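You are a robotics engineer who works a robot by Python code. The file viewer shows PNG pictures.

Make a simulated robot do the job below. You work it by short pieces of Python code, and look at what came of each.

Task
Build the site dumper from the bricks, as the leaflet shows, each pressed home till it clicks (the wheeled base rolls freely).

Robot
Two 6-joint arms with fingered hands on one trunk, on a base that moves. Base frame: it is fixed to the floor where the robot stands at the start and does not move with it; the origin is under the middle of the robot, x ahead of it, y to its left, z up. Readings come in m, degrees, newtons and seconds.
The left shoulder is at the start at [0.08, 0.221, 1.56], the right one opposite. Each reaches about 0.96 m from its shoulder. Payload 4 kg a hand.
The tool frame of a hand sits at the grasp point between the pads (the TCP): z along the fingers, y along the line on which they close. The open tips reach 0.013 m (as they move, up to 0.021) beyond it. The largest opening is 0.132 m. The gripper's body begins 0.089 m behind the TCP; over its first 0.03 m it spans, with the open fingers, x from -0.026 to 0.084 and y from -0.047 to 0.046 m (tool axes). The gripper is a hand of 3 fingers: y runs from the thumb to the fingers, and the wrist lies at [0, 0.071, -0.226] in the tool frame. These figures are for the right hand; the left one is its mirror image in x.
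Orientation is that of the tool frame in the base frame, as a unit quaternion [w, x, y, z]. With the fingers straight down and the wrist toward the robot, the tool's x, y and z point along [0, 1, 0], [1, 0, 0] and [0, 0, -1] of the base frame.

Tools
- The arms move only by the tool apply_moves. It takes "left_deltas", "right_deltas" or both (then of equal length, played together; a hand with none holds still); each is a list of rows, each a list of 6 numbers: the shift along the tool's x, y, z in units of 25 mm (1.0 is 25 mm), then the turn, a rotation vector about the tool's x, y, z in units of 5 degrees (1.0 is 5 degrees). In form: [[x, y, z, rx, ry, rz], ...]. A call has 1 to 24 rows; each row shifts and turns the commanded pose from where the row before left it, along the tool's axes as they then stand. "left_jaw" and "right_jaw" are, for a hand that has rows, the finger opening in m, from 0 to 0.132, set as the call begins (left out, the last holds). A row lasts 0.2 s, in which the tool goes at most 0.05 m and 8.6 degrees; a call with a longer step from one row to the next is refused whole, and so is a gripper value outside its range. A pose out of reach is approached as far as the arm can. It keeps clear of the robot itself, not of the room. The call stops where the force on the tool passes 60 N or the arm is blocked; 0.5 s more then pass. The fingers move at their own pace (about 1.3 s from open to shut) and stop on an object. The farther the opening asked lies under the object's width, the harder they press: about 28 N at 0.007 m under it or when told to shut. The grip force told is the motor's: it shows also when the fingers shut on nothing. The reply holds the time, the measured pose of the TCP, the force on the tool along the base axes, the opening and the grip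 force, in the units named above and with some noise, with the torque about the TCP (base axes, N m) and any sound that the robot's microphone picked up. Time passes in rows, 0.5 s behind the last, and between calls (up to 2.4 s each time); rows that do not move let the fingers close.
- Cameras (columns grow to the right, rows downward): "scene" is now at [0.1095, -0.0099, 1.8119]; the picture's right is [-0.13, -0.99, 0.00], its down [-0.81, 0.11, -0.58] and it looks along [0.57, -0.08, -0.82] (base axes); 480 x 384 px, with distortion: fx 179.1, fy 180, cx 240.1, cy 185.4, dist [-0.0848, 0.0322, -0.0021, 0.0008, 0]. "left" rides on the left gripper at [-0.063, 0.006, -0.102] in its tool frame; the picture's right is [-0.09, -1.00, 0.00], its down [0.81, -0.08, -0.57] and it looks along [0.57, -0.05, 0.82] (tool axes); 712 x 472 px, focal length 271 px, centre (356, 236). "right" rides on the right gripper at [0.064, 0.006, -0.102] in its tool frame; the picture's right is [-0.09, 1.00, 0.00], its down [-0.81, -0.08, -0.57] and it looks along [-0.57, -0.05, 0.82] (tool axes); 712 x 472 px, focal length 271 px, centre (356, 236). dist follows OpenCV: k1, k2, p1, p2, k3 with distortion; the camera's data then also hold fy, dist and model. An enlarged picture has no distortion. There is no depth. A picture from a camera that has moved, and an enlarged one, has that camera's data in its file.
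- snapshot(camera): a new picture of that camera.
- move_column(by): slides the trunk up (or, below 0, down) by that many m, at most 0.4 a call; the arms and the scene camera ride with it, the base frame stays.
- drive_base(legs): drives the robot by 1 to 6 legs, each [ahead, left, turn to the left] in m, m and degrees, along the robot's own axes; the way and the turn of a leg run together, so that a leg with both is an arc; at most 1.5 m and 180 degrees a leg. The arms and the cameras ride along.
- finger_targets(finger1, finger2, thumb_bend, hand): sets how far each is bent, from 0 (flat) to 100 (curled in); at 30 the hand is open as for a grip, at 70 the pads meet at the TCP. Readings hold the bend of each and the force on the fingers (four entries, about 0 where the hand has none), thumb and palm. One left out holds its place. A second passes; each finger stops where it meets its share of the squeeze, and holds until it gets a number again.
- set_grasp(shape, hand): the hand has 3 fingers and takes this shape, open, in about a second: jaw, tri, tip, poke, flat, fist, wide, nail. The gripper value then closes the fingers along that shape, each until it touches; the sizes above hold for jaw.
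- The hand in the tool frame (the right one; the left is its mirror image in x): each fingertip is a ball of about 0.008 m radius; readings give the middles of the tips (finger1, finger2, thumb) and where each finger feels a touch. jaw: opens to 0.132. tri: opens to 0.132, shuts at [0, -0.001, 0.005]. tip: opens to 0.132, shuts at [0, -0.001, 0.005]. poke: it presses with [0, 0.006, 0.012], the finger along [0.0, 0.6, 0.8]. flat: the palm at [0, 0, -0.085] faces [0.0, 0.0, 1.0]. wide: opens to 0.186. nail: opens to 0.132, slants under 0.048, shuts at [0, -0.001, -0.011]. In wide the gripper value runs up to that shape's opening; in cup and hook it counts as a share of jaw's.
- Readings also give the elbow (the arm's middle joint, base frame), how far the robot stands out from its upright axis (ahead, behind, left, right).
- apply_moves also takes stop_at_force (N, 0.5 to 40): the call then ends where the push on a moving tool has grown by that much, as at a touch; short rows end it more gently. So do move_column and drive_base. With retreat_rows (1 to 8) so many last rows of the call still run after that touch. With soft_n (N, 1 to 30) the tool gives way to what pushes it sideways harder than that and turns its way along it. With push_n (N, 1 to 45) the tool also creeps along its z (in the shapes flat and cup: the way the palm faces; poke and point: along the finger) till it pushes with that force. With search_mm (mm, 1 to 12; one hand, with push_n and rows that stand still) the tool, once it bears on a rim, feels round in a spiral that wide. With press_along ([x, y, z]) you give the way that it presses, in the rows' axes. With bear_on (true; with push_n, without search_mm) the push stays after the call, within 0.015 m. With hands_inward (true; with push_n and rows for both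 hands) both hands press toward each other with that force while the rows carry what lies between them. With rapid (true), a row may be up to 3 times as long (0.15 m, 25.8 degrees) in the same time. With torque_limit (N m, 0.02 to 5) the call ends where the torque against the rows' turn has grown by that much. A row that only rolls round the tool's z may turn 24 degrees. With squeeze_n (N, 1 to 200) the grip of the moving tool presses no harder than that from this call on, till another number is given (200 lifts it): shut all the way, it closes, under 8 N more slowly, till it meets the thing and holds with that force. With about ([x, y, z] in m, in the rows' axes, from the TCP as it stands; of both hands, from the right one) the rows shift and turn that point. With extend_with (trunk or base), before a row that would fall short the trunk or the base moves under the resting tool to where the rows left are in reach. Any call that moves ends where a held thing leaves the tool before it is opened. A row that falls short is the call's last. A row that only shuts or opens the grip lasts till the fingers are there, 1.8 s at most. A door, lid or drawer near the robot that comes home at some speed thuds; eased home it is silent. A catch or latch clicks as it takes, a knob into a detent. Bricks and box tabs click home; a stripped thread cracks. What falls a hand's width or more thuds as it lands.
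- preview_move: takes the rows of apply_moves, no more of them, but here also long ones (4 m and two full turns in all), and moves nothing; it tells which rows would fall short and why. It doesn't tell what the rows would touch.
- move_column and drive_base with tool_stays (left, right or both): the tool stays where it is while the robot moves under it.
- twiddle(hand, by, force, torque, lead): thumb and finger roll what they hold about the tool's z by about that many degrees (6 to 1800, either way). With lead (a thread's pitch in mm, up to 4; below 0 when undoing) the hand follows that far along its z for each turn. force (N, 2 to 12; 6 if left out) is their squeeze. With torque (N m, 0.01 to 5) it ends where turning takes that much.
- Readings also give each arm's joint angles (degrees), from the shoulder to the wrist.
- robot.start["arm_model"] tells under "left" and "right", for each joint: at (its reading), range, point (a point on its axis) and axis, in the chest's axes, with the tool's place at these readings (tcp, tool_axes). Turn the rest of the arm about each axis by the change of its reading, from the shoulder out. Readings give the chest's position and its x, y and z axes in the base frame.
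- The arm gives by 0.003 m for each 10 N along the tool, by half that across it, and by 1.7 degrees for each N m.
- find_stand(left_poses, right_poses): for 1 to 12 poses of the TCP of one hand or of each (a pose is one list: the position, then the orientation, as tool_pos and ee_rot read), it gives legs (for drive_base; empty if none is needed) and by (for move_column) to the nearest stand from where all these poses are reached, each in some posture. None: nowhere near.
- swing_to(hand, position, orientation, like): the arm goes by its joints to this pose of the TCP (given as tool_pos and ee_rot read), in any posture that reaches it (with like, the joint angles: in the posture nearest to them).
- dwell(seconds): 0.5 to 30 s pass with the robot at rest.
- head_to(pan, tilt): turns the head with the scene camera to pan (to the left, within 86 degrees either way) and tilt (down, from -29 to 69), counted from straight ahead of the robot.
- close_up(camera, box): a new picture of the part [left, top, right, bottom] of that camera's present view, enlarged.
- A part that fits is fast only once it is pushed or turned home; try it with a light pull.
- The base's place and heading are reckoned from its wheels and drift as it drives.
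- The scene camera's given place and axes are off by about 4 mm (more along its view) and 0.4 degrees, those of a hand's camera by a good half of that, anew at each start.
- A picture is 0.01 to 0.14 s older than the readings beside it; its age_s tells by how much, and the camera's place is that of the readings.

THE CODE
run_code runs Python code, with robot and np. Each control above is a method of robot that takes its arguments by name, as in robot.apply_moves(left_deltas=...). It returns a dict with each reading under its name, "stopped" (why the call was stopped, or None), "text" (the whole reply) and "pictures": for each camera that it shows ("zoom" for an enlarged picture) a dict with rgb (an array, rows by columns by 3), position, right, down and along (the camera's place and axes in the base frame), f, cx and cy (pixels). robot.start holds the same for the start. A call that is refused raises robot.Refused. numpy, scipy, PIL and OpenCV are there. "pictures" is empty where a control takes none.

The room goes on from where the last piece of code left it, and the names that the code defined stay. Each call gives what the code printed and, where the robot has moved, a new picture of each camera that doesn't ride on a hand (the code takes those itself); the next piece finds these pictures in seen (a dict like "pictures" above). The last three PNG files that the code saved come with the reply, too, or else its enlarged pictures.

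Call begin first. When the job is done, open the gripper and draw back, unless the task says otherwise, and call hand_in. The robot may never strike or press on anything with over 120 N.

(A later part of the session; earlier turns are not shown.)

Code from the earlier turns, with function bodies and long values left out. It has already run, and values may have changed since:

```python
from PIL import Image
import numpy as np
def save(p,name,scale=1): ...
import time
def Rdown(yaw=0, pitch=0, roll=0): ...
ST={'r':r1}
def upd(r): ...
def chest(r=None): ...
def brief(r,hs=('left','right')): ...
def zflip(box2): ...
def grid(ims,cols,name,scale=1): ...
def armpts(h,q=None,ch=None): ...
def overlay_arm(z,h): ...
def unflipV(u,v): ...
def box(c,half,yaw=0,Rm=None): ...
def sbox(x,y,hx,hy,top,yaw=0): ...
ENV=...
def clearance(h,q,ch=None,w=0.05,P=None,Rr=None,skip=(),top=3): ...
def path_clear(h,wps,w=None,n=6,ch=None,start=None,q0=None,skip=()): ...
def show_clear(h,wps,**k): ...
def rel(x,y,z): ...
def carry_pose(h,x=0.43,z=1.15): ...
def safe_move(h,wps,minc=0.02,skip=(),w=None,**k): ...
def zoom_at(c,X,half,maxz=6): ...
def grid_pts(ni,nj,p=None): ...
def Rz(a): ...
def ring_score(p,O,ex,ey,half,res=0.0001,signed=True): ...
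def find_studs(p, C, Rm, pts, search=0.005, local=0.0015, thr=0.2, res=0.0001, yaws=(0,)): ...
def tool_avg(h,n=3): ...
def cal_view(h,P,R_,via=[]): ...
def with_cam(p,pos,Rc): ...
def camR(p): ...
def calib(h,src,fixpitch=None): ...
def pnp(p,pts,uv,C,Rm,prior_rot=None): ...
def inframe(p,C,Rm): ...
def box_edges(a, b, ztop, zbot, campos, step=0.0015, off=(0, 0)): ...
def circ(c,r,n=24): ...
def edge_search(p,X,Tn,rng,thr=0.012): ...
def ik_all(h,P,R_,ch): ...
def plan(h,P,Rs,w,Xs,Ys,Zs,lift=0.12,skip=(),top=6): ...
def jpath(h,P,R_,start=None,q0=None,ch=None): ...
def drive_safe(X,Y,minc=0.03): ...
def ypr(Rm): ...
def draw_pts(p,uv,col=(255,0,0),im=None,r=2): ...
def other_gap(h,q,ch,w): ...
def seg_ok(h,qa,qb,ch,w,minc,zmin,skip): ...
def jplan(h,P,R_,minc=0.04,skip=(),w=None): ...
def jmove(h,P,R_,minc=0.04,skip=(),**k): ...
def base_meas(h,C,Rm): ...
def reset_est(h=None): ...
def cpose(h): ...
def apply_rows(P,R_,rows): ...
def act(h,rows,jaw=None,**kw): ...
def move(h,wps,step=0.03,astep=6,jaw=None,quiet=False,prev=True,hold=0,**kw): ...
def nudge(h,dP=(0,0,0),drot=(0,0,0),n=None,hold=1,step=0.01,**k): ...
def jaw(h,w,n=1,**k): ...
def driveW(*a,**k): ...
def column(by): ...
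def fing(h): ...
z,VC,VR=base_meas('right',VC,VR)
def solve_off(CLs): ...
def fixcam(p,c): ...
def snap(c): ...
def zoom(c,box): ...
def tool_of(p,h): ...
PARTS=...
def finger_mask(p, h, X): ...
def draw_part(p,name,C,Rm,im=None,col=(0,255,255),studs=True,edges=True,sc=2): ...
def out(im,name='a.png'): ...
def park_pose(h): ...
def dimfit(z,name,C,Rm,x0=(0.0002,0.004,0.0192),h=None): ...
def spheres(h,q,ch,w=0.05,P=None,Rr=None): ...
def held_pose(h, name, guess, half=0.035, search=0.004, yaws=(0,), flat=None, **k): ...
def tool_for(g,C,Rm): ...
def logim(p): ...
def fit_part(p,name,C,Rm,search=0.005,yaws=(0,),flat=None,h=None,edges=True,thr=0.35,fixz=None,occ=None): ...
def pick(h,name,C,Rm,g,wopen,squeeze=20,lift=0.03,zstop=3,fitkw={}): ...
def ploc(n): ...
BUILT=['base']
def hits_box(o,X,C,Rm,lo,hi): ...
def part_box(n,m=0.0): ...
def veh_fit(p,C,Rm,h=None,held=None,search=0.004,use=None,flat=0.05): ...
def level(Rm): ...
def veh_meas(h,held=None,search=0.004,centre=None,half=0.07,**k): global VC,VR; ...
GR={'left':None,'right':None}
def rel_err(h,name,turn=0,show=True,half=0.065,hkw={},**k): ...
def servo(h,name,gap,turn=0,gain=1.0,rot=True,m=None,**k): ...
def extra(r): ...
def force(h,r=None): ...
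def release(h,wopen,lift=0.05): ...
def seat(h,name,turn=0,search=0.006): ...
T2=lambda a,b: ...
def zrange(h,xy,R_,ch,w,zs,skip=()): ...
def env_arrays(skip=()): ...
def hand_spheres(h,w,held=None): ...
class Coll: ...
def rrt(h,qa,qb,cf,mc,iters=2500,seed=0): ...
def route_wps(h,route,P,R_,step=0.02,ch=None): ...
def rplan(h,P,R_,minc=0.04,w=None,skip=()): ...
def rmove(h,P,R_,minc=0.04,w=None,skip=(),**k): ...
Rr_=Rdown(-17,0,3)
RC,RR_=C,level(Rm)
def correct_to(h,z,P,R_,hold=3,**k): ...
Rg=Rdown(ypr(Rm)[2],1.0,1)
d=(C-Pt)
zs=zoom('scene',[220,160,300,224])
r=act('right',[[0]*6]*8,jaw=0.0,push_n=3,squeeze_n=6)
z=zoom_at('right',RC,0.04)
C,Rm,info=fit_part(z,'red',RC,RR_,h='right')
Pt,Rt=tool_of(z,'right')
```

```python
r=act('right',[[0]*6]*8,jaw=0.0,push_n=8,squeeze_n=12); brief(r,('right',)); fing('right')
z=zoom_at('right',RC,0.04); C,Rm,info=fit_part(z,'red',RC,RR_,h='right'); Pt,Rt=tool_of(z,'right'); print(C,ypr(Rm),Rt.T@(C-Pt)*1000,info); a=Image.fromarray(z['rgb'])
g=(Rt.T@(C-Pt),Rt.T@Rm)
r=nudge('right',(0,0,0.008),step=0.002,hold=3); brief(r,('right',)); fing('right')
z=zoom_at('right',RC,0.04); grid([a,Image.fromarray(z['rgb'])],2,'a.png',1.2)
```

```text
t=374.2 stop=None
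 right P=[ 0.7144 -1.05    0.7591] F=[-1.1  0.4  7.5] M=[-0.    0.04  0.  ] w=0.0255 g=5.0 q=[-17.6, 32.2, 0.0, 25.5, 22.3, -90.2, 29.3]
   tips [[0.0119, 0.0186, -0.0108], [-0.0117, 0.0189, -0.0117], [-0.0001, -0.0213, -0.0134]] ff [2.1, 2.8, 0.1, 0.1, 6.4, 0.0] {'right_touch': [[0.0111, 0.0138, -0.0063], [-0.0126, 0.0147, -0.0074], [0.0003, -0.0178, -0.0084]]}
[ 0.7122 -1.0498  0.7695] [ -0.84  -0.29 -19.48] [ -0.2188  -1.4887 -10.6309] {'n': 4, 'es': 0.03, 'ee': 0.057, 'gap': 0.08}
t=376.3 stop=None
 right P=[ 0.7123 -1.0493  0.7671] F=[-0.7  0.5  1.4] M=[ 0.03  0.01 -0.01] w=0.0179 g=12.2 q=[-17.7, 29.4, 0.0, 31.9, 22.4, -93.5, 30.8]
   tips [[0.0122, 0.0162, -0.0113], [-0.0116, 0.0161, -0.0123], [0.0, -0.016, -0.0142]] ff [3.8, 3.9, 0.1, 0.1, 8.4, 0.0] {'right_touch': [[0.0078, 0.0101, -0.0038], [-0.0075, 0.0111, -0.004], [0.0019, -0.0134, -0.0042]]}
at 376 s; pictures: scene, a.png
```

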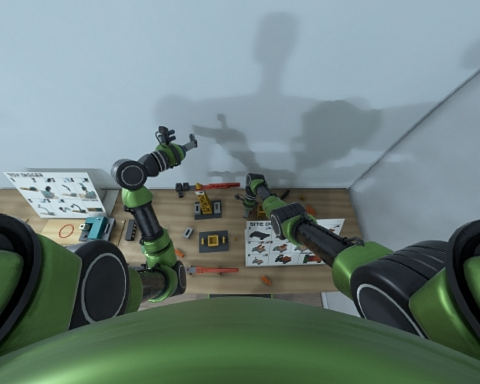

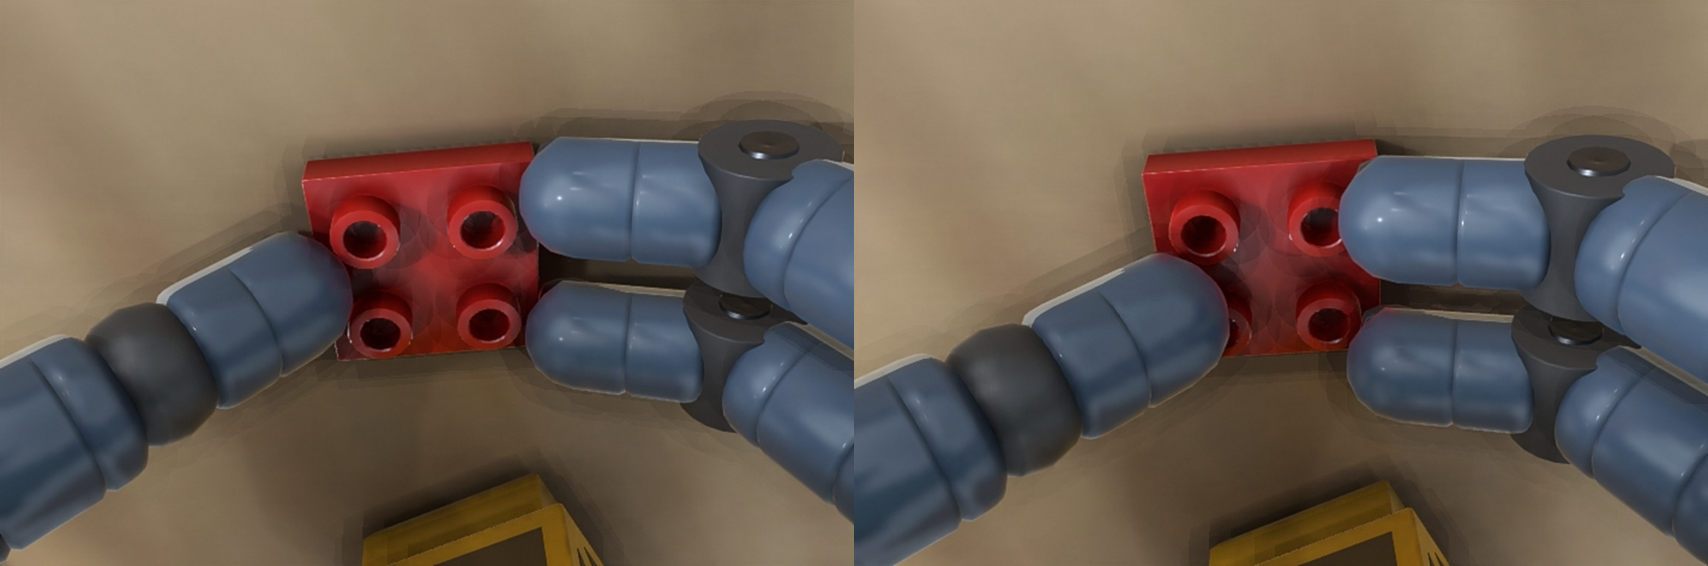

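```python
z0=zoom_at('right',RC,0.04); C,Rm,info=fit_part(z0,'red',RC,RR_,h='right'); Pt,Rt=tool_of(z0,'right'); print(C,ypr(Rm),Rt.T@(C-Pt)*1000,info)
r=nudge('right',(0,0,0.006),step=0.002,hold=3); brief(r,('right',)); fing('right')
z=zoom_at('right',RC,0.04); grid([Image.fromarray(z0['rgb']),Image.fromarray(z['rgb'])],2,'a.png',1.2)
```

```text
[ 0.7107 -1.0481  0.7702] [ -0.77  -1.45 -20.41] [-0.0529 -1.8719 -4.2842] {'n': 3, 'es': 0.013, 'ee': 0.048, 'gap': 0.09}
t=377.9 stop=None
 right P=[ 0.7126 -1.0503  0.7701] F=[-0.2 -0.3 -0.1] M=[ 0.01 -0.    0.  ] w=0.0171 g=12.0 q=[-17.7, 27.9, 0.0, 35.5, 22.4, -95.5, 31.6]
   tips [[0.0122, 0.0162, -0.0113], [-0.0109, 0.0157, -0.0108], [-0.0003, -0.016, -0.0129]] ff [4.3, 3.9, 0.0, 0.1, 8.9, 0.0] {'right_touch': [[0.0073, 0.0113, -0.0044], [-0.0081, 0.01, -0.0037], [0.0021, -0.0136, -0.0022]]}
at 378 s; pictures: scene, a.png
```

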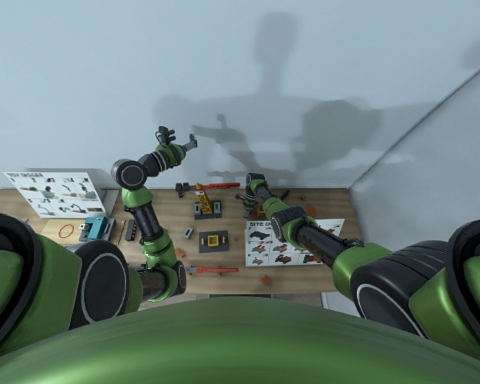

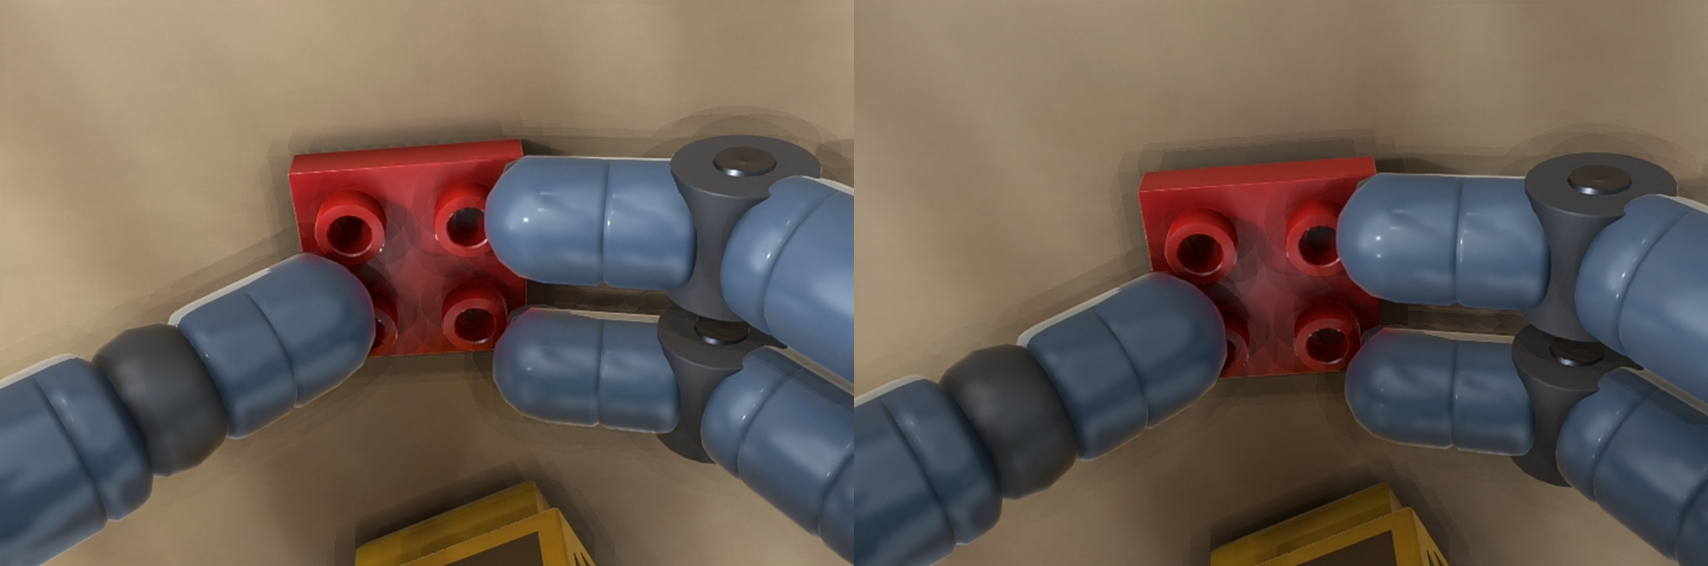

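```python
def inhand(h,name,g,**k):
    g2,z,C,Rm,info=held_pose(h,name,g,half=max(PARTS[name][:2])*0.008+0.014,search=0.003,**k); print('in hand',(g2[0]*1000).round(2),'world',C,ypr(Rm),info,'w',ST['r'][h+'_grip_width'],ST['r'][h+'_grasp_force']); return g2,z,C,Rm
g=(np.array([0,-0.0019,-0.0043]),g[1])
g,z,C,Rm=inhand('right','red',g)
upd(robot.dwell(seconds=10)); g,z,C,Rm=inhand('right','red',g)
rows=[[0.3,0,0,0,0,0],[-0.3,0,0,0,0,0],[0,0,-0.4,0,0,0],[0,0,0.4,0,0,0]]*3
r=act('right',rows); g,z,C,Rm=inhand('right','red',g)
upd(robot.dwell(seconds=20)); g,z,C,Rm=inhand('right','red',g); fing('right'); out(draw_part(z,'red',C,Rm))
```

```text
in hand [ 0.03 -2.19 -4.05] world [ 0.7098 -1.0491  0.7734] [ -0.94  -1.39 -20.39] {'n': 3, 'es': 0.014, 'ee': 0.054, 'gap': 0.11} w 0.0171 12.0
in hand [ 0.01 -1.73 -3.76] world [ 0.7104 -1.0492  0.7731] [ -0.97  -0.06 -20.51] {'n': 3, 'es': 0.013, 'ee': 0.052, 'gap': 0.11} w 0.0163 11.5
in hand [ 0.13 -1.69 -3.95] world [ 0.7114 -1.0503  0.7735] [ -0.8    0.07 -20.72] {'n': 3, 'es': 0.015, 'ee': 0.069, 'gap': 0.13} w 0.0163 12.3
in hand [ 0.09 -1.69 -3.88] world [ 0.7112 -1.0505  0.7736] [ -0.85   0.   -20.67] {'n': 3, 'es': 0.015, 'ee': 0.065, 'gap': 0.11} w 0.0163 12.1
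   tips [[0.0122, 0.0162, -0.0113], [-0.0117, 0.0161, -0.0115], [-0.0003, -0.016, -0.0129]] ff [4.3, 4.2, 0.1, 0.0, 9.9, 0.0] {'right_touch': [[0.0081, 0.0112, -0.0037], [-0.0078, 0.011, -0.0046], [0.0012, -0.0141, -0.0028]]}
at 411 s; pictures: scene, a.png
```

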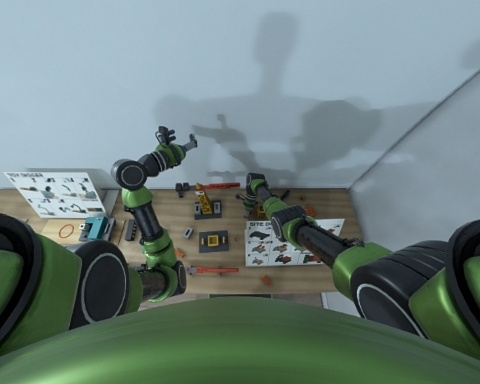

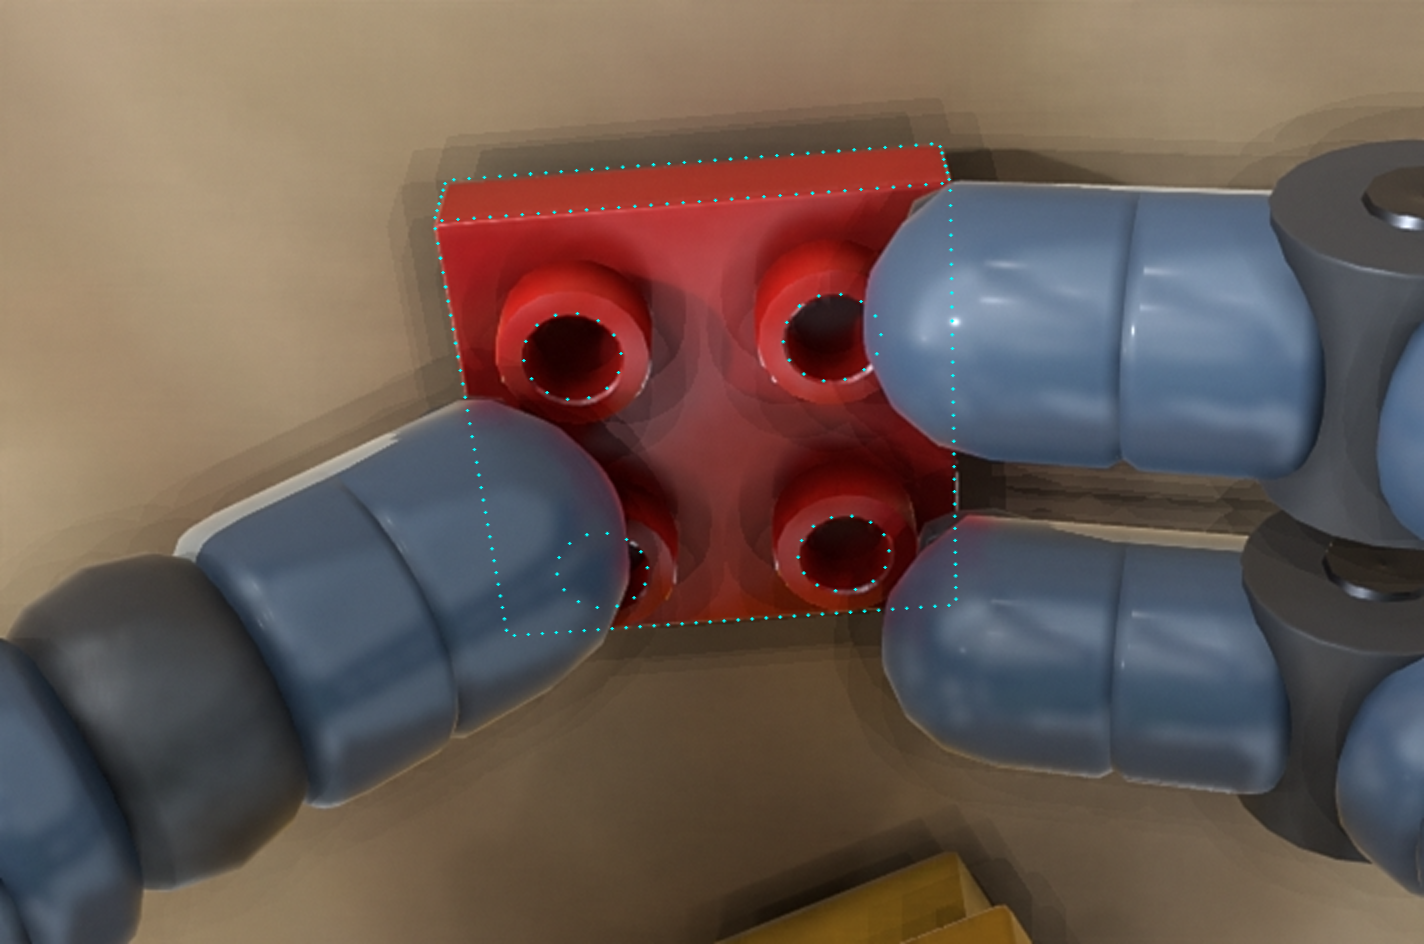

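```python
HS=0.0044
GR['right']=('red',g)
move('right',[([0.7114,-1.0524,0.81],Rr_)],step=0.008,stop_at_force=5)
c,_=chest()
wps=rplan('right',np.array([0.70,-1.2,1.12]),Rdown(-90,0,35),minc=0.03,w=0.06)
move('right',wps,stop_at_force=5,hold=2)
g,z,C,Rm=inhand('right','red',g); GR['right']=('red',g)
```

```text
t=412.8 stop=None
 right P=[ 0.7108 -1.0542  0.8089] F=[-0.2  0.9  0.6] M=[ 0.02  0.03 -0.04] w=0.0163 g=11.8 q=[-16.5, 22.5, 0.0, 51.4, 23.4, -106.6, 31.8]
route 3 min clearance 0.018 [[0.784, -1.09, 0.916]]
t=429.9 stop=None
 right P=[ 0.6991 -1.2016  1.118 ] F=[ 0.5  0.4 -0.9] M=[ 0.03 -0.    0.  ] w=0.0163 g=11.9 q=[9.9, -8.0, 0.0, 136.3, 46.1, -98.2, 86.0]
in hand [-0.08 -1.91 -3.61] world [ 0.6959 -1.1983  1.1206] [ 32.94   1.05 -91.04] {'n': 3, 'es': 0.007, 'ee': 0.047, 'gap': 0.14} w 0.0163 11.9
at 430 s; pictures: scene, 593_zoom.png
```

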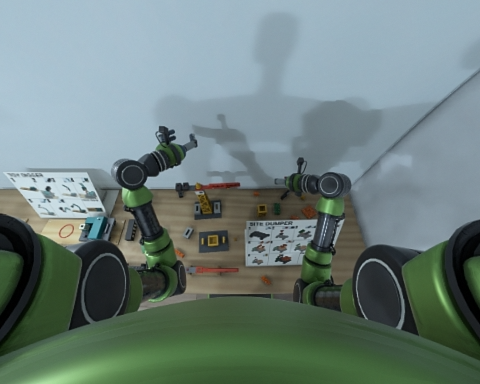

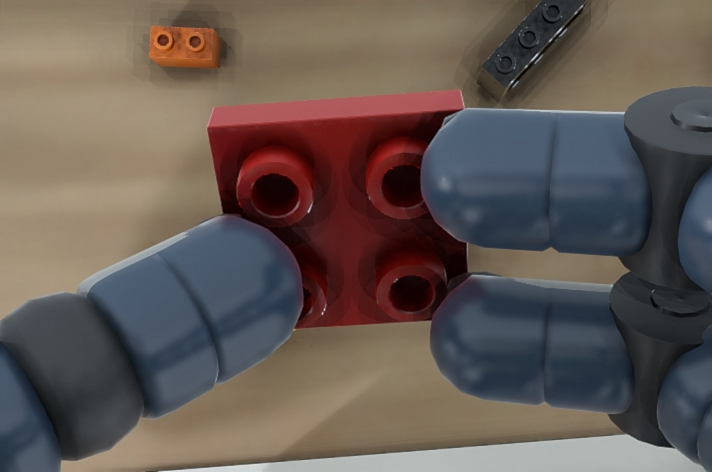

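```python
drive_safe(-0.06,-1.0); drive_safe(-0.08,-0.40)
def best_turn(h,name,yaw_want,turns=(0,90,180,270)):
    g=GR[h][1]; o=[]
    for t in turns:
        Pd,Rd=tool_for(g,VC+VR@ploc(name),level(VR)@Rz(t)); y=np.degrees(np.arctan2(Rd[1,1],Rd[0,1])); o.append((abs((y-yaw_want+180)%360-180),t,Pd,Rd))
    o.sort(key=lambda a:a[0]); return o[0][1:]
turn,Pd,Rd=best_turn('right','red',-90); print(turn,Pd)
rmove('right',Pd+[0,0,0.06],Rd,hold=3)
z,info,UV=veh_meas('right',GR['right'],search=0.0075); print(VC,ypr(VR),info)
out(draw_part(z,'black',VC+VR@ploc('black'),VR,im=draw_part(z,'base',VC,VR)))
```

```text
base [0.7234, -0.692, 48.4] un [ 0.9989 -0.0578] None
baseW [-0.0581 -0.9994 -1.2   ]
base [0.2441, -0.31, 49.9] un [ 0.3866 -0.0777] None
baseW [-0.0779 -0.3868  0.3   ]
0 [ 0.3668 -0.4417  0.8185]
route 2 min clearance 0.040 []
t=441.1 stop=None
 right P=[ 0.3651 -0.4426  0.8777] F=[-0.1  0.1 -0.1] M=[-0.02 -0.01 -0.02] w=0.0169 g=11.5 q=[-14.8, -2.2, 0.0, 95.4, 38.3, -82.2, 101.4]
[ 0.3698 -0.4548  0.795 ] [ -0.39   0.01 -90.25] {'n': 23, 'e': 0.061}
at 441 s; pictures: scene, a.png
```

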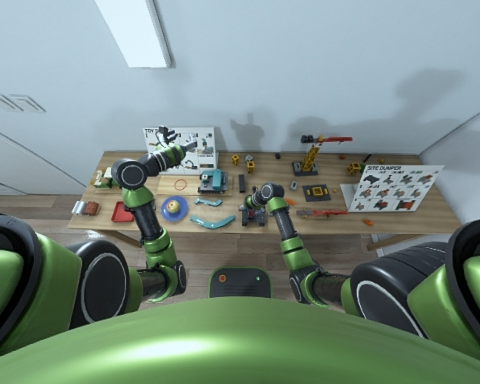

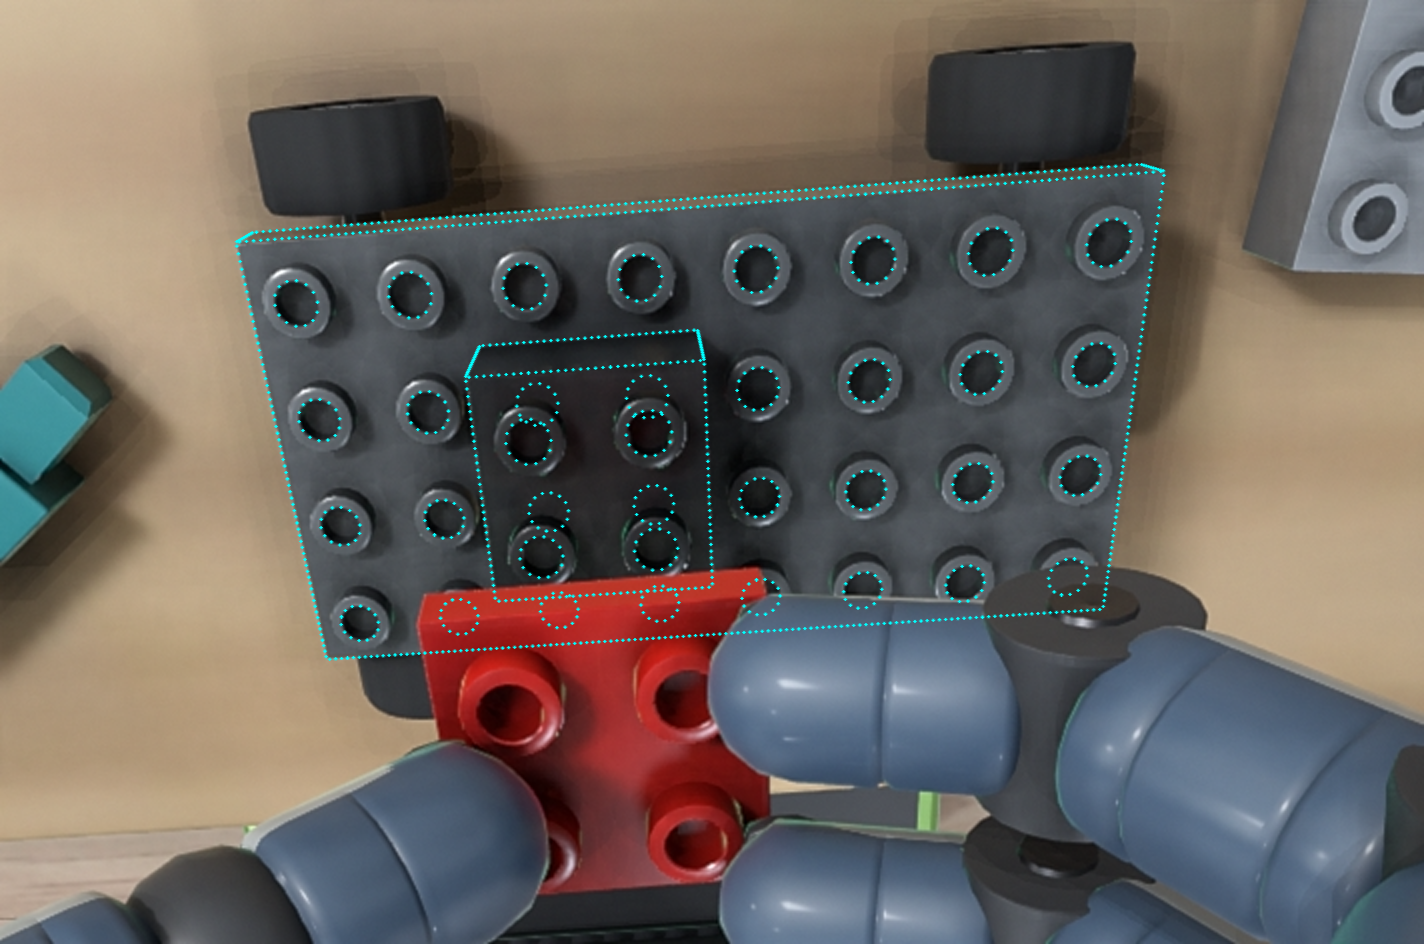

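```python
def align(h,name,turn,gaps=(0.025,0.013,0.008),final=0.0058,tol=0.00035,**k):
    for gp,gn in zip(gaps,(1,0.8,0.6,0.6,0.6)): servo(h,name,gp,turn=turn,gain=gn,**k)
    m=rel_err(h,name,turn,**k)
    for it in range(7):
        if np.linalg.norm(m[0][:2])<tol and m[0][2]<final+0.0012 and np.abs(m[1]).max()<1.0: break
        servo(h,name,final,turn=turn,gain=0.55,rot=np.abs(m[1]).max()>0.7,m=m); m=rel_err(h,name,turn,**k)
    return m
def press(h,name,turn,fmax=20,n=16,stp=0.001,**k):
    for i in range(n):
        r=nudge(h,(0,0,-stp),hold=2); F=force(h); print(i,F.round(1),extra(r),end='  ')
        m=rel_err(h,name,turn,**k)
        if F[2]>fmax or 'click' in r['text'] or np.linalg.norm(m[0][:2])>0.002 or np.abs(m[1]).max()>5: break
    return 'click' in r['text']
m=align('right','red',turn)
```

```text
err i,j,gap [ 2.06 -6.05 59.6 ] rot [0.28 0.94 0.58] held {'n': 4, 'es': 0.098, 'ee': 0.058, 'gap': 0.01} veh {'n': 21, 'e': 0.049}
err i,j,gap [-1.42  0.95 24.23] rot [-0.39  0.19  0.16] held {'n': 4, 'es': 0.131, 'ee': 0.079, 'gap': -0.04} veh {'n': 15, 'e': 0.041}
err i,j,gap [ 0.7  -0.38 13.35] rot [ 0.39  0.38 -0.01] held {'n': 4, 'es': 0.136, 'ee': 0.068, 'gap': 0.04} veh {'n': 14, 'e': 0.044}
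err i,j,gap [ 0.38 -0.85  7.97] rot [-0.32 -0.13 -0.01] held {'n': 4, 'es': 0.148, 'ee': 0.064, 'gap': 0.01} veh {'n': 14, 'e': 0.039}
err i,j,gap [-0.06 -0.54  5.88] rot [-1.39 -1.72  0.16] held {'n': 4, 'es': 0.183, 'ee': 0.088, 'gap': -0.07} veh {'n': 14, 'e': 0.04}
err i,j,gap [0.01 0.09 6.24] rot [ 0.58 -0.18 -0.69] held {'n': 4, 'es': 0.188, 'ee': 0.06, 'gap': 0.03} veh {'n': 13, 'e': 0.037}
at 449 s; pictures: scene, a.png
```

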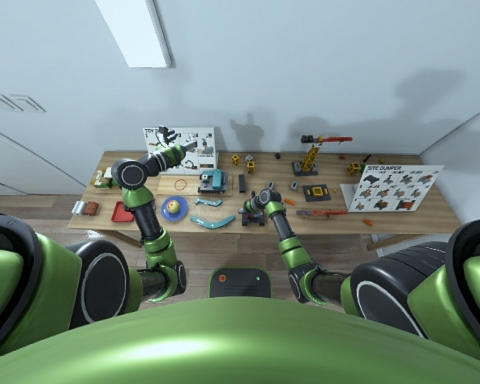

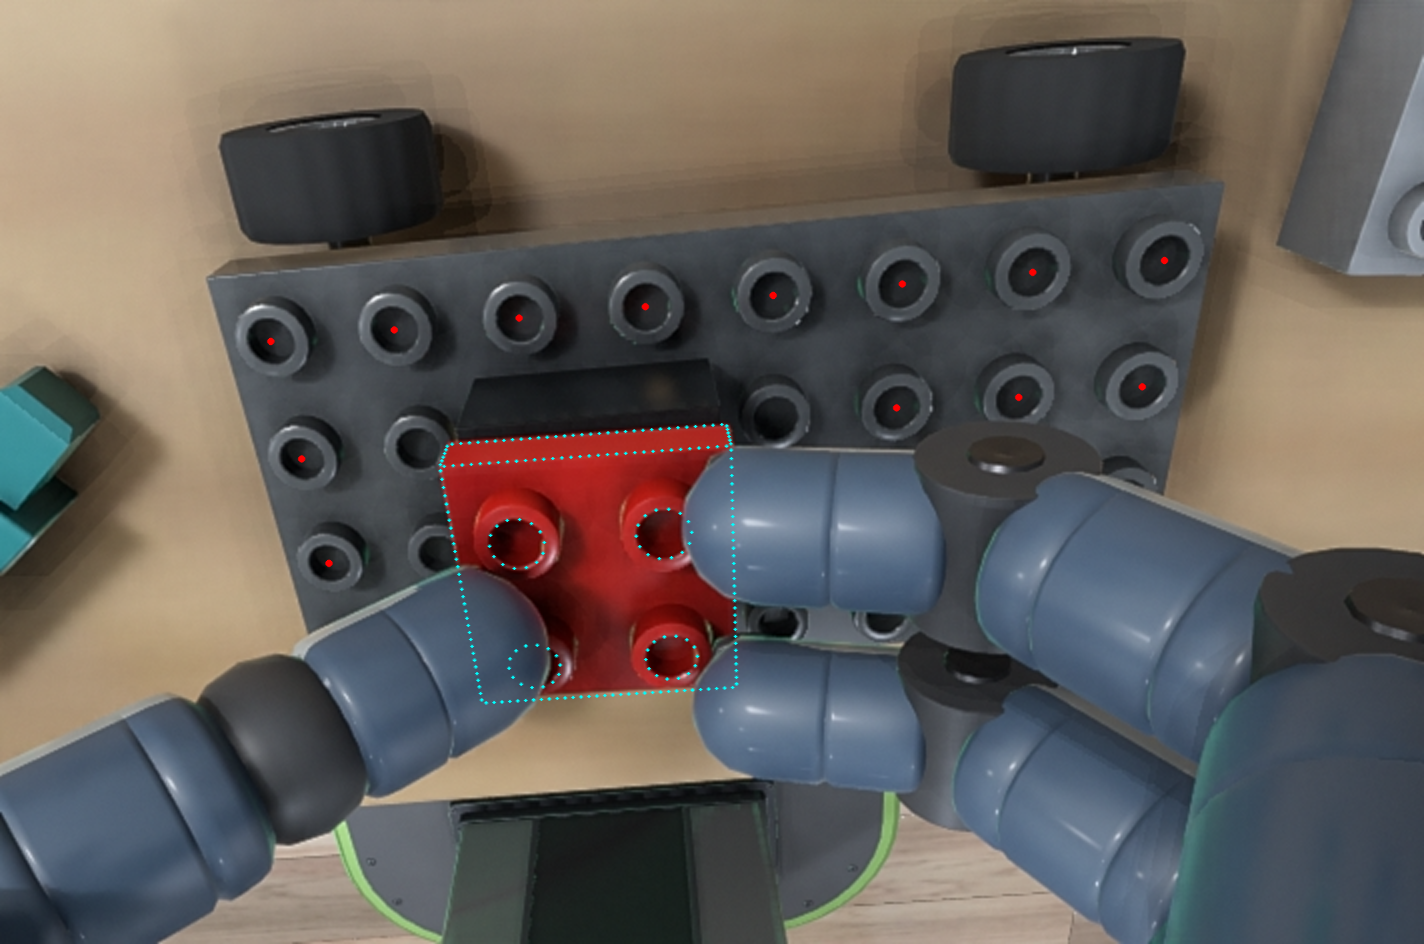

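```python
_find=find_studs
def find_studs(*a,**k):
    idx,uv,ss=_find(*a,**k)
    if len(ss):
        keep=ss>0.68*ss.max(); return idx[keep],uv[keep],ss[keep]
    return idx,uv,ss
m=align('right','red',turn,gaps=())
ok=press('right','red',turn,fmax=18)
```

```text
err i,j,gap [-0.04  0.7   6.77] rot [ 1.69 -0.25 -1.41] held {'n': 3, 'es': 0.023, 'ee': 0.075, 'gap': 0.2} veh {'n': 13, 'e': 0.037}
err i,j,gap [-0.34  0.04  5.72] rot [-0.2  -0.45  0.51] held {'n': 3, 'es': 0.021, 'ee': 0.072, 'gap': 0.13} veh {'n': 13, 'e': 0.046}
0 [0.3 0.5 0. ]   err i,j,gap [-0.81  0.79  4.84] rot [-0.11 -0.04  0.29] held {'n': 3, 'es': 0.023, 'ee': 0.077, 'gap': 0.18} veh {'n': 13, 'e': 0.039}
1 [ 0.6 -0.8  0.1]   err i,j,gap [-0.12  0.46  4.03] rot [-1.72  2.16  0.44] held {'n': 3, 'es': 0.016, 'ee': 0.062, 'gap': 0.11} veh {'n': 12, 'e': 0.035}
2 [-0.7  0.5  2.1]   err i,j,gap [-0.07 -0.32  3.57] rot [-3.22  2.64 -0.18] held {'n': 3, 'es': 0.018, 'ee': 0.056, 'gap': 0.11} veh {'n': 13, 'e': 0.042}
3 [ 0.2 -0.6  3.1]   err i,j,gap [-0.06 -0.3   3.38] rot [-2.92  2.57 -0.25] held {'n': 3, 'es': 0.018, 'ee': 0.057, 'gap': 0.13} veh {'n': 13, 'e': 0.048}
4 [-0.  -0.3  4.9]   err i,j,gap [-0.11 -0.23  3.11] rot [-2.44  1.43 -0.47] held {'n': 3, 'es': 0.017, 'ee': 0.062, 'gap': 0.15} veh {'n': 13, 'e': 0.044}
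5 [-1.6  0.2  7.4]   err i,j,gap [-0.12 -0.2   3.01] rot [-2.31  0.82 -0.46] held {'n': 3, 'es': 0.021, 'ee': 0.062, 'gap': 0.16} veh {'n': 12, 'e': 0.039}
6 [-1.6 -1.1  8.6]   err i,j,gap [-0.08 -0.29  2.83] rot [-2.37  0.6  -0.45] held {'n': 3, 'es': 0.019, 'ee': 0.06, 'gap': 0.15} veh {'n': 13, 'e': 0.05}
7 [-2.5 -0.5  9. ]   err i,j,gap [-0.01 -0.54  2.31] rot [-2.95 -0.11 -0.28] held {'n': 3, 'es': 0.013, 'ee': 0.053, 'gap': 0.09} veh {'n': 13, 'e': 0.048}
8 [-0.6  0.5  9.6]   err i,j,gap [-0.12 -0.38  2.28] rot [-4.4   1.04 -0.68] held {'n': 3, 'es': 0.014, 'ee': 0.053, 'gap': 0.12} veh {'n': 12, 'e': 0.044}
9 [-1.4 -0.2 10.9]   err i,j,gap [-0.09 -0.52  1.86] rot [-5.52  0.87 -0.55] held {'n': 3, 'es': 0.01, 'ee': 0.046, 'gap': 0.1} veh {'n': 12, 'e': 0.041}
at 458 s; pictures: scene, a.png
```

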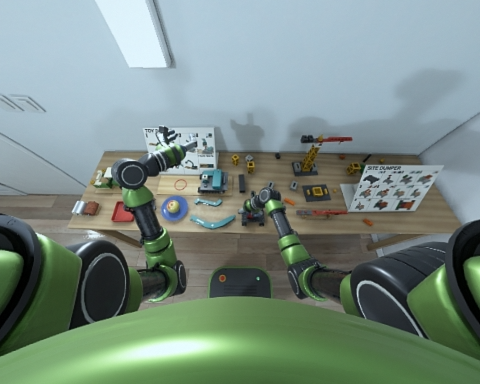

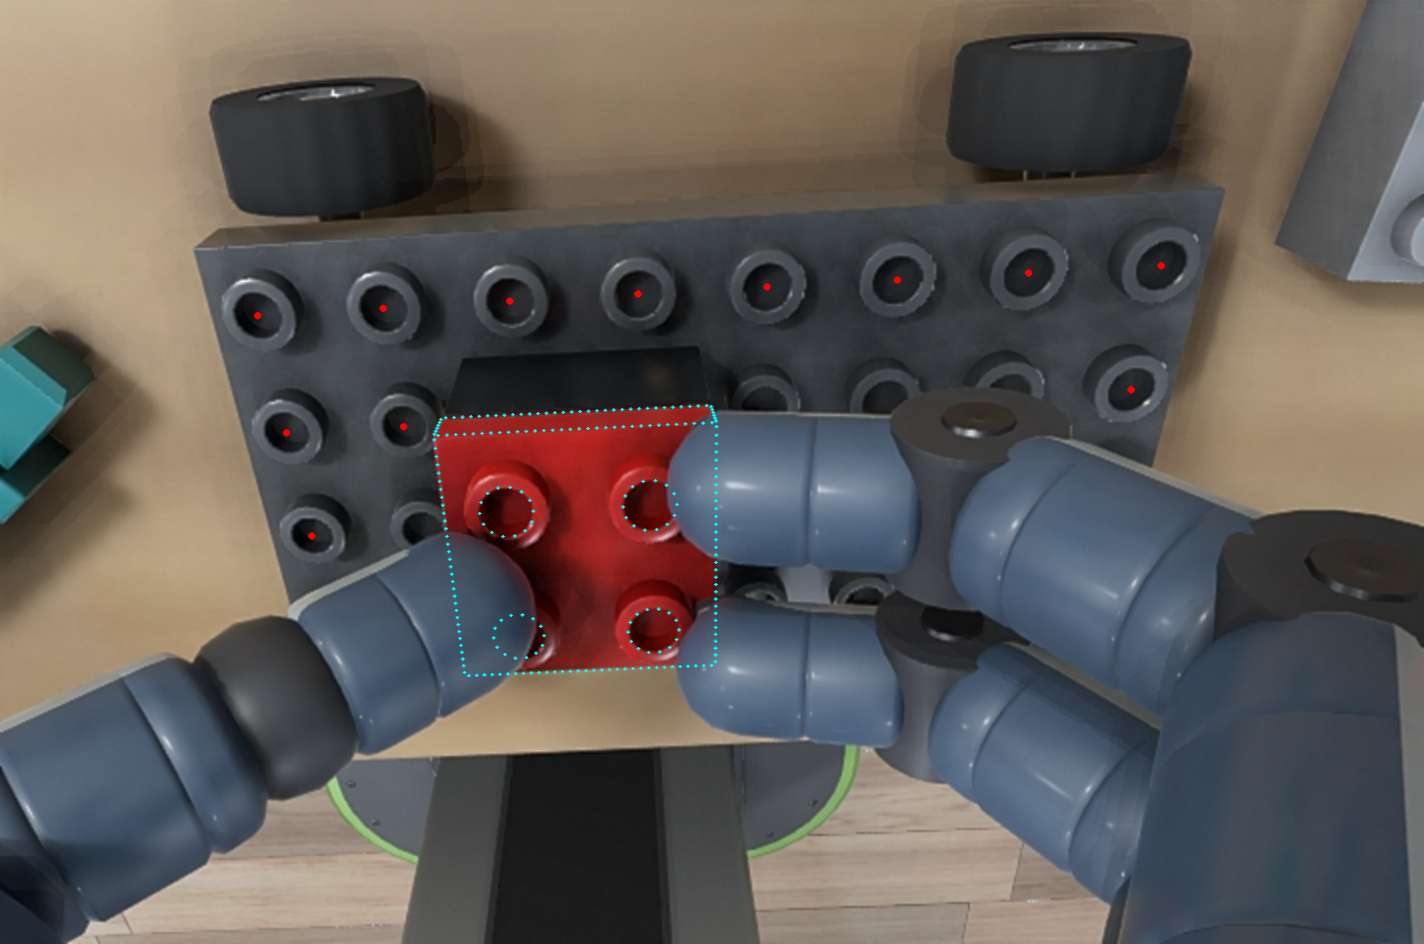

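```python
def press(h,name,turn,fmax=20,n=16,stp=0.001,maxrot=5,lat=(0,0),**k):
    for i in range(n):
        r=nudge(h,(lat[0],lat[1],-stp),hold=2); F=force(h); print(i,F.round(1),extra(r),end='  ')
        m=rel_err(h,name,turn,**k)
        if F[2]>fmax or 'click' in r['text'] or np.linalg.norm(m[0][:2])>0.002 or np.abs(m[1]).max()>maxrot: break
    return 'click' in r['text']
ok=press('right','red',turn,fmax=19,n=8,maxrot=8,lat=(-0.0003,0)); fing('right'); print(VC,ypr(VR))
```

```text
0 [-2.1 -0.5 11.8]   err i,j,gap [-0.09 -0.67  1.31] rot [-6.37  1.24 -0.65] held {'n': 3, 'es': 0.014, 'ee': 0.057, 'gap': 0.08} veh {'n': 12, 'e': 0.038}
1 [-0.9 -0.1 11.1]   err i,j,gap [-0.11 -0.59  0.51] rot [-3.2   1.34 -0.81] held {'n': 3, 'es': 0.012, 'ee': 0.069, 'gap': 0.1} veh {'n': 12, 'e': 0.058}
2 [ 0.1 -1.  11.3]   err i,j,gap [-0.09 -0.6  -0.19] rot [-0.88  1.74 -0.9 ] held {'n': 3, 'es': 0.011, 'ee': 0.075, 'gap': 0.1} veh {'n': 12, 'e': 0.044}
3 [-2.6  0.6 13.3]   err i,j,gap [-0.07 -0.53 -0.22] rot [-0.84  1.35 -0.9 ] held {'n': 3, 'es': 0.012, 'ee': 0.064, 'gap': 0.12} veh {'n': 12, 'e': 0.046}
4 [-0.8 -0.9 15.5] heard: click  err i,j,gap [-0.19 -0.09  0.22] rot [-0.36  1.02 -0.85] held {'n': 3, 'es': 0.021, 'ee': 0.051, 'gap': 0.24} veh {'n': 11, 'e': 0.051}
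   tips [[0.0118, 0.0159, -0.0119], [-0.0118, 0.0158, -0.012], [0.0005, -0.0163, -0.0139]] ff [7.0, 9.1, 0.0, 0.1, 16.9, 0.1] {'right_touch': [[0.0081, 0.0114, -0.004], [-0.0099, 0.0102, -0.0069], [0.0012, -0.0142, -0.0044]]}
[ 0.37   -0.4538  0.7955] [ -0.3    0.04 -90.26]
at 461 s; pictures: scene, a.png
```

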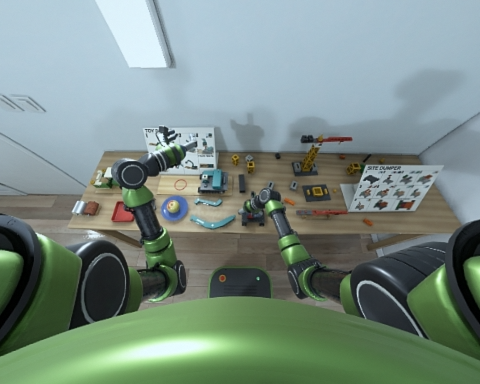

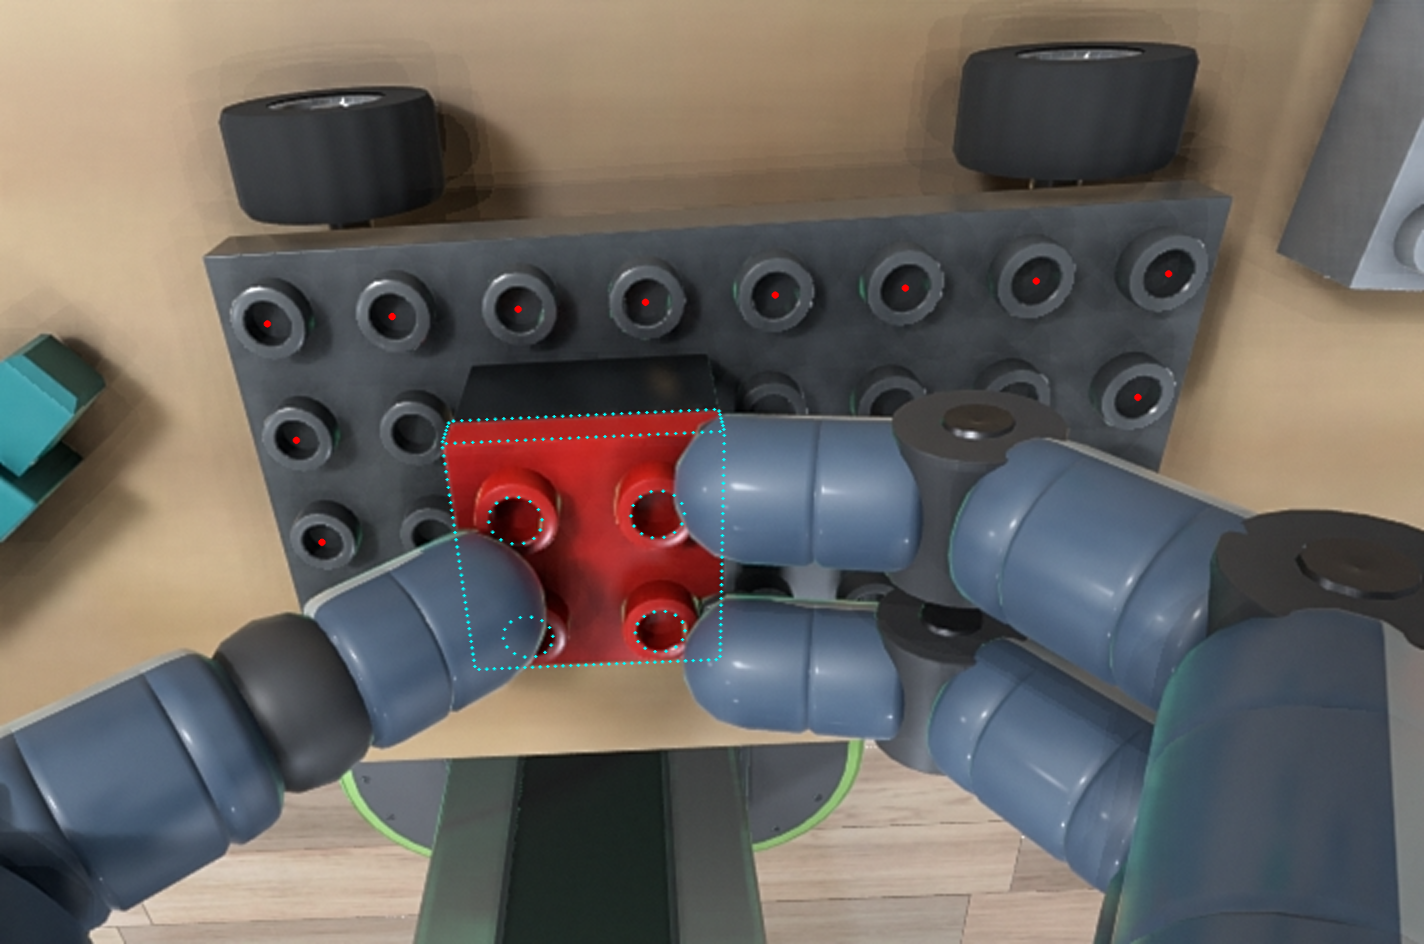

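```python
release('right',0.034,0.06); BUILT.append('red'); upd(robot.set_grasp(shape='jaw',hand='right')); seat('right','red')
ENV['grey']=sbox(0.411,-0.565,0.032,0.016,0.783,-5.5); ENV['o14']=sbox(0.47,-0.68,0.032,0.008,0.783,-122); ENV['tile']=sbox(0.4985,-0.476,0.032,0.008,0.766,23); ENV['o13a']=sbox(0.338,-1.13,0.024,0.008,0.783,-135)
t0=time.time()
Rs={'%d/%d'%(y,t):Rdown(y,0,t) for y in (-2,178) for t in (0,)}
sk=('green','table')
plan('right',[0.718,-1.217,0.779],Rs,0.078,(0.17,0.22),(-0.8,-0.95,-1.1,-1.25),(1.48,1.52),lift=0.04,top=5,skip=sk)
plan('left',[0.718,-1.217,0.779],Rs,0.078,(0.17,0.22),(-1.0,-1.15,-1.3),(1.48,1.52),lift=0.04,top=5,skip=sk)
Rs={'%d/%d'%(y,t):Rdown(y,0,t) for y in (-92,88) for t in (0,)}
plan('right',[0.718,-1.217,0.779],Rs,0.044,(0.17,0.22),(-0.8,-0.95,-1.1,-1.25),(1.48,1.52),lift=0.04,top=5,skip=sk)
```

```text
released [-1.7  0.3  5.1] 
t=468.7 stop=None
 right P=[ 0.3703 -0.4399  0.8743] F=[ 0.4  0.2 -0.1] M=[ 0.01 -0.03 -0.04] w=0.0348 g=0.2 q=[-14.8, -1.1, 0.0, 93.5, 38.9, -82.2, 100.8]
vehicle [ 0.3709 -0.457   0.7956] [ -0.13   0.12 -89.42] {'n': 19, 'e': 0.04} | seat of red [-0.05 -0.11 -0.  ] [ 0.    0.   -0.27] {'n': 2, 'es': 0.006, 'ee': -1, 'gap': 0.0}
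right ('-2/0', (0.22, -0.95, 1.52), 4, [(0.003, 'win', 'finger'), (0.011, 'wall', 'wrist')], [6.0, 32.0, 0.0, 25.0, -2.0, -97.0, -3.0])
right ('-2/0', (0.22, -0.8, 1.48), 2, [(0.003, 'win', 'finger'), (0.011, 'wall', 'wrist')], [22.0, 35.0, 0.0, 28.0, -13.0, -101.0, -18.0])
right ('178/0', (0.17, -1.25, 1.52), 20, [(-0.017, 'leaflet', 'fore'), (0.013, 'win', 'finger')], [-33.0, 25.0, 0.0, 38.0, -40.0, -35.0, -118.0])
right ('178/0', (0.22, -1.25, 1.52), 35, [(-0.025, 'leaflet', 'fore'), (0.013, 'win', 'finger')], [-36.0, 15.0, 0.0, 53.0, -37.0, -41.0, -119.0])
right ('178/0', (0.17, -0.8, 1.52), 29, [(-0.027, 'leaflet', 'fore'), (0.013, 'win', 'finger')], [26.0, 17.0, 0.0, 50.0, 29.0, -33.0, 137.0])
left ('178/0', (0.17, -1.15, 1.52), 10, [(-0.009, 'leaflet', 'fore'), (0.013, 'win', 'finger')], [-35.0, 30.0, 0.0, 28.0, -43.0, -31.0, -114.0])
left ('178/0', (0.22, -1.15, 1.52), 29, [(-0.02, 'leaflet', 'fore'), (0.013, 'win', 'finger')], [-39.0, 19.0, 0.0, 47.0, -38.0, -39.0, -119.0])
left ('178/0', (0.17, -1.15, 1.48), 30, [(-0.031, 'leaflet', 'fore'), (0.013, 'win', 'finger')], [-35.0, 23.0, 0.0, 48.0, -32.0, -41.0, -127.0])
left ('178/0', (0.17, -1.3, 1.52), 18, [(-0.031, 'leaflet', 'fore'), (0.013, 'win', 'finger')], [-19.0, 13.0, 0.0, 56.0, -20.0, -32.0, -150.0])
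left ('178/0', (0.22, -1.15, 1.48), 40, [(-0.036, 'leaflet', 'fore'), (0.013, 'win', 'finger')], [-39.0, 15.0, 0.0, 61.0, -32.0, -46.0, -126.0])
right ('-92/0', (0.17, -0.95, 1.52), 15, [(0.004, 'lat0', 'finger'), (0.014, 'leaflet', 'fore')], [14.0, 27.0, 0.0, 33.0, 41.0, -75.0, 62.0])
right ('-92/0', (0.17, -1.1, 1.52), 22, [(0.004, 'lat0', 'finger'), (0.006, 'leaflet', 'fore')], [-4.0, 23.0, 0.0, 40.0, 44.0, -66.0, 76.0])
right ('-92/0', (0.22, -1.25, 1.52), 27, [(0.004, 'lat0', 'finger'), (0.004, 'leaflet', 'fore')], [-24.0, 20.0, 0.0, 45.0, 45.0, -55.0, 92.0])
right ('88/0', (0.17, -0.95, 1.52), 20, [(0.003, 'lat0', 'finger'), (0.01, 'leaflet', 'fore')], [-3.0, 24.0, 0.0, 38.0, -42.0, -72.0, -68.0])
right ('88/0', (0.22, -1.1, 1.52), 22, [(0.003, 'lat0', 'finger'), (0.006, 'leaflet', 'fore')], [-22.0, 20.0, 0.0, 45.0, -36.0, -85.0, -56.0])
at 470 s; pictures: scene, a.png
```

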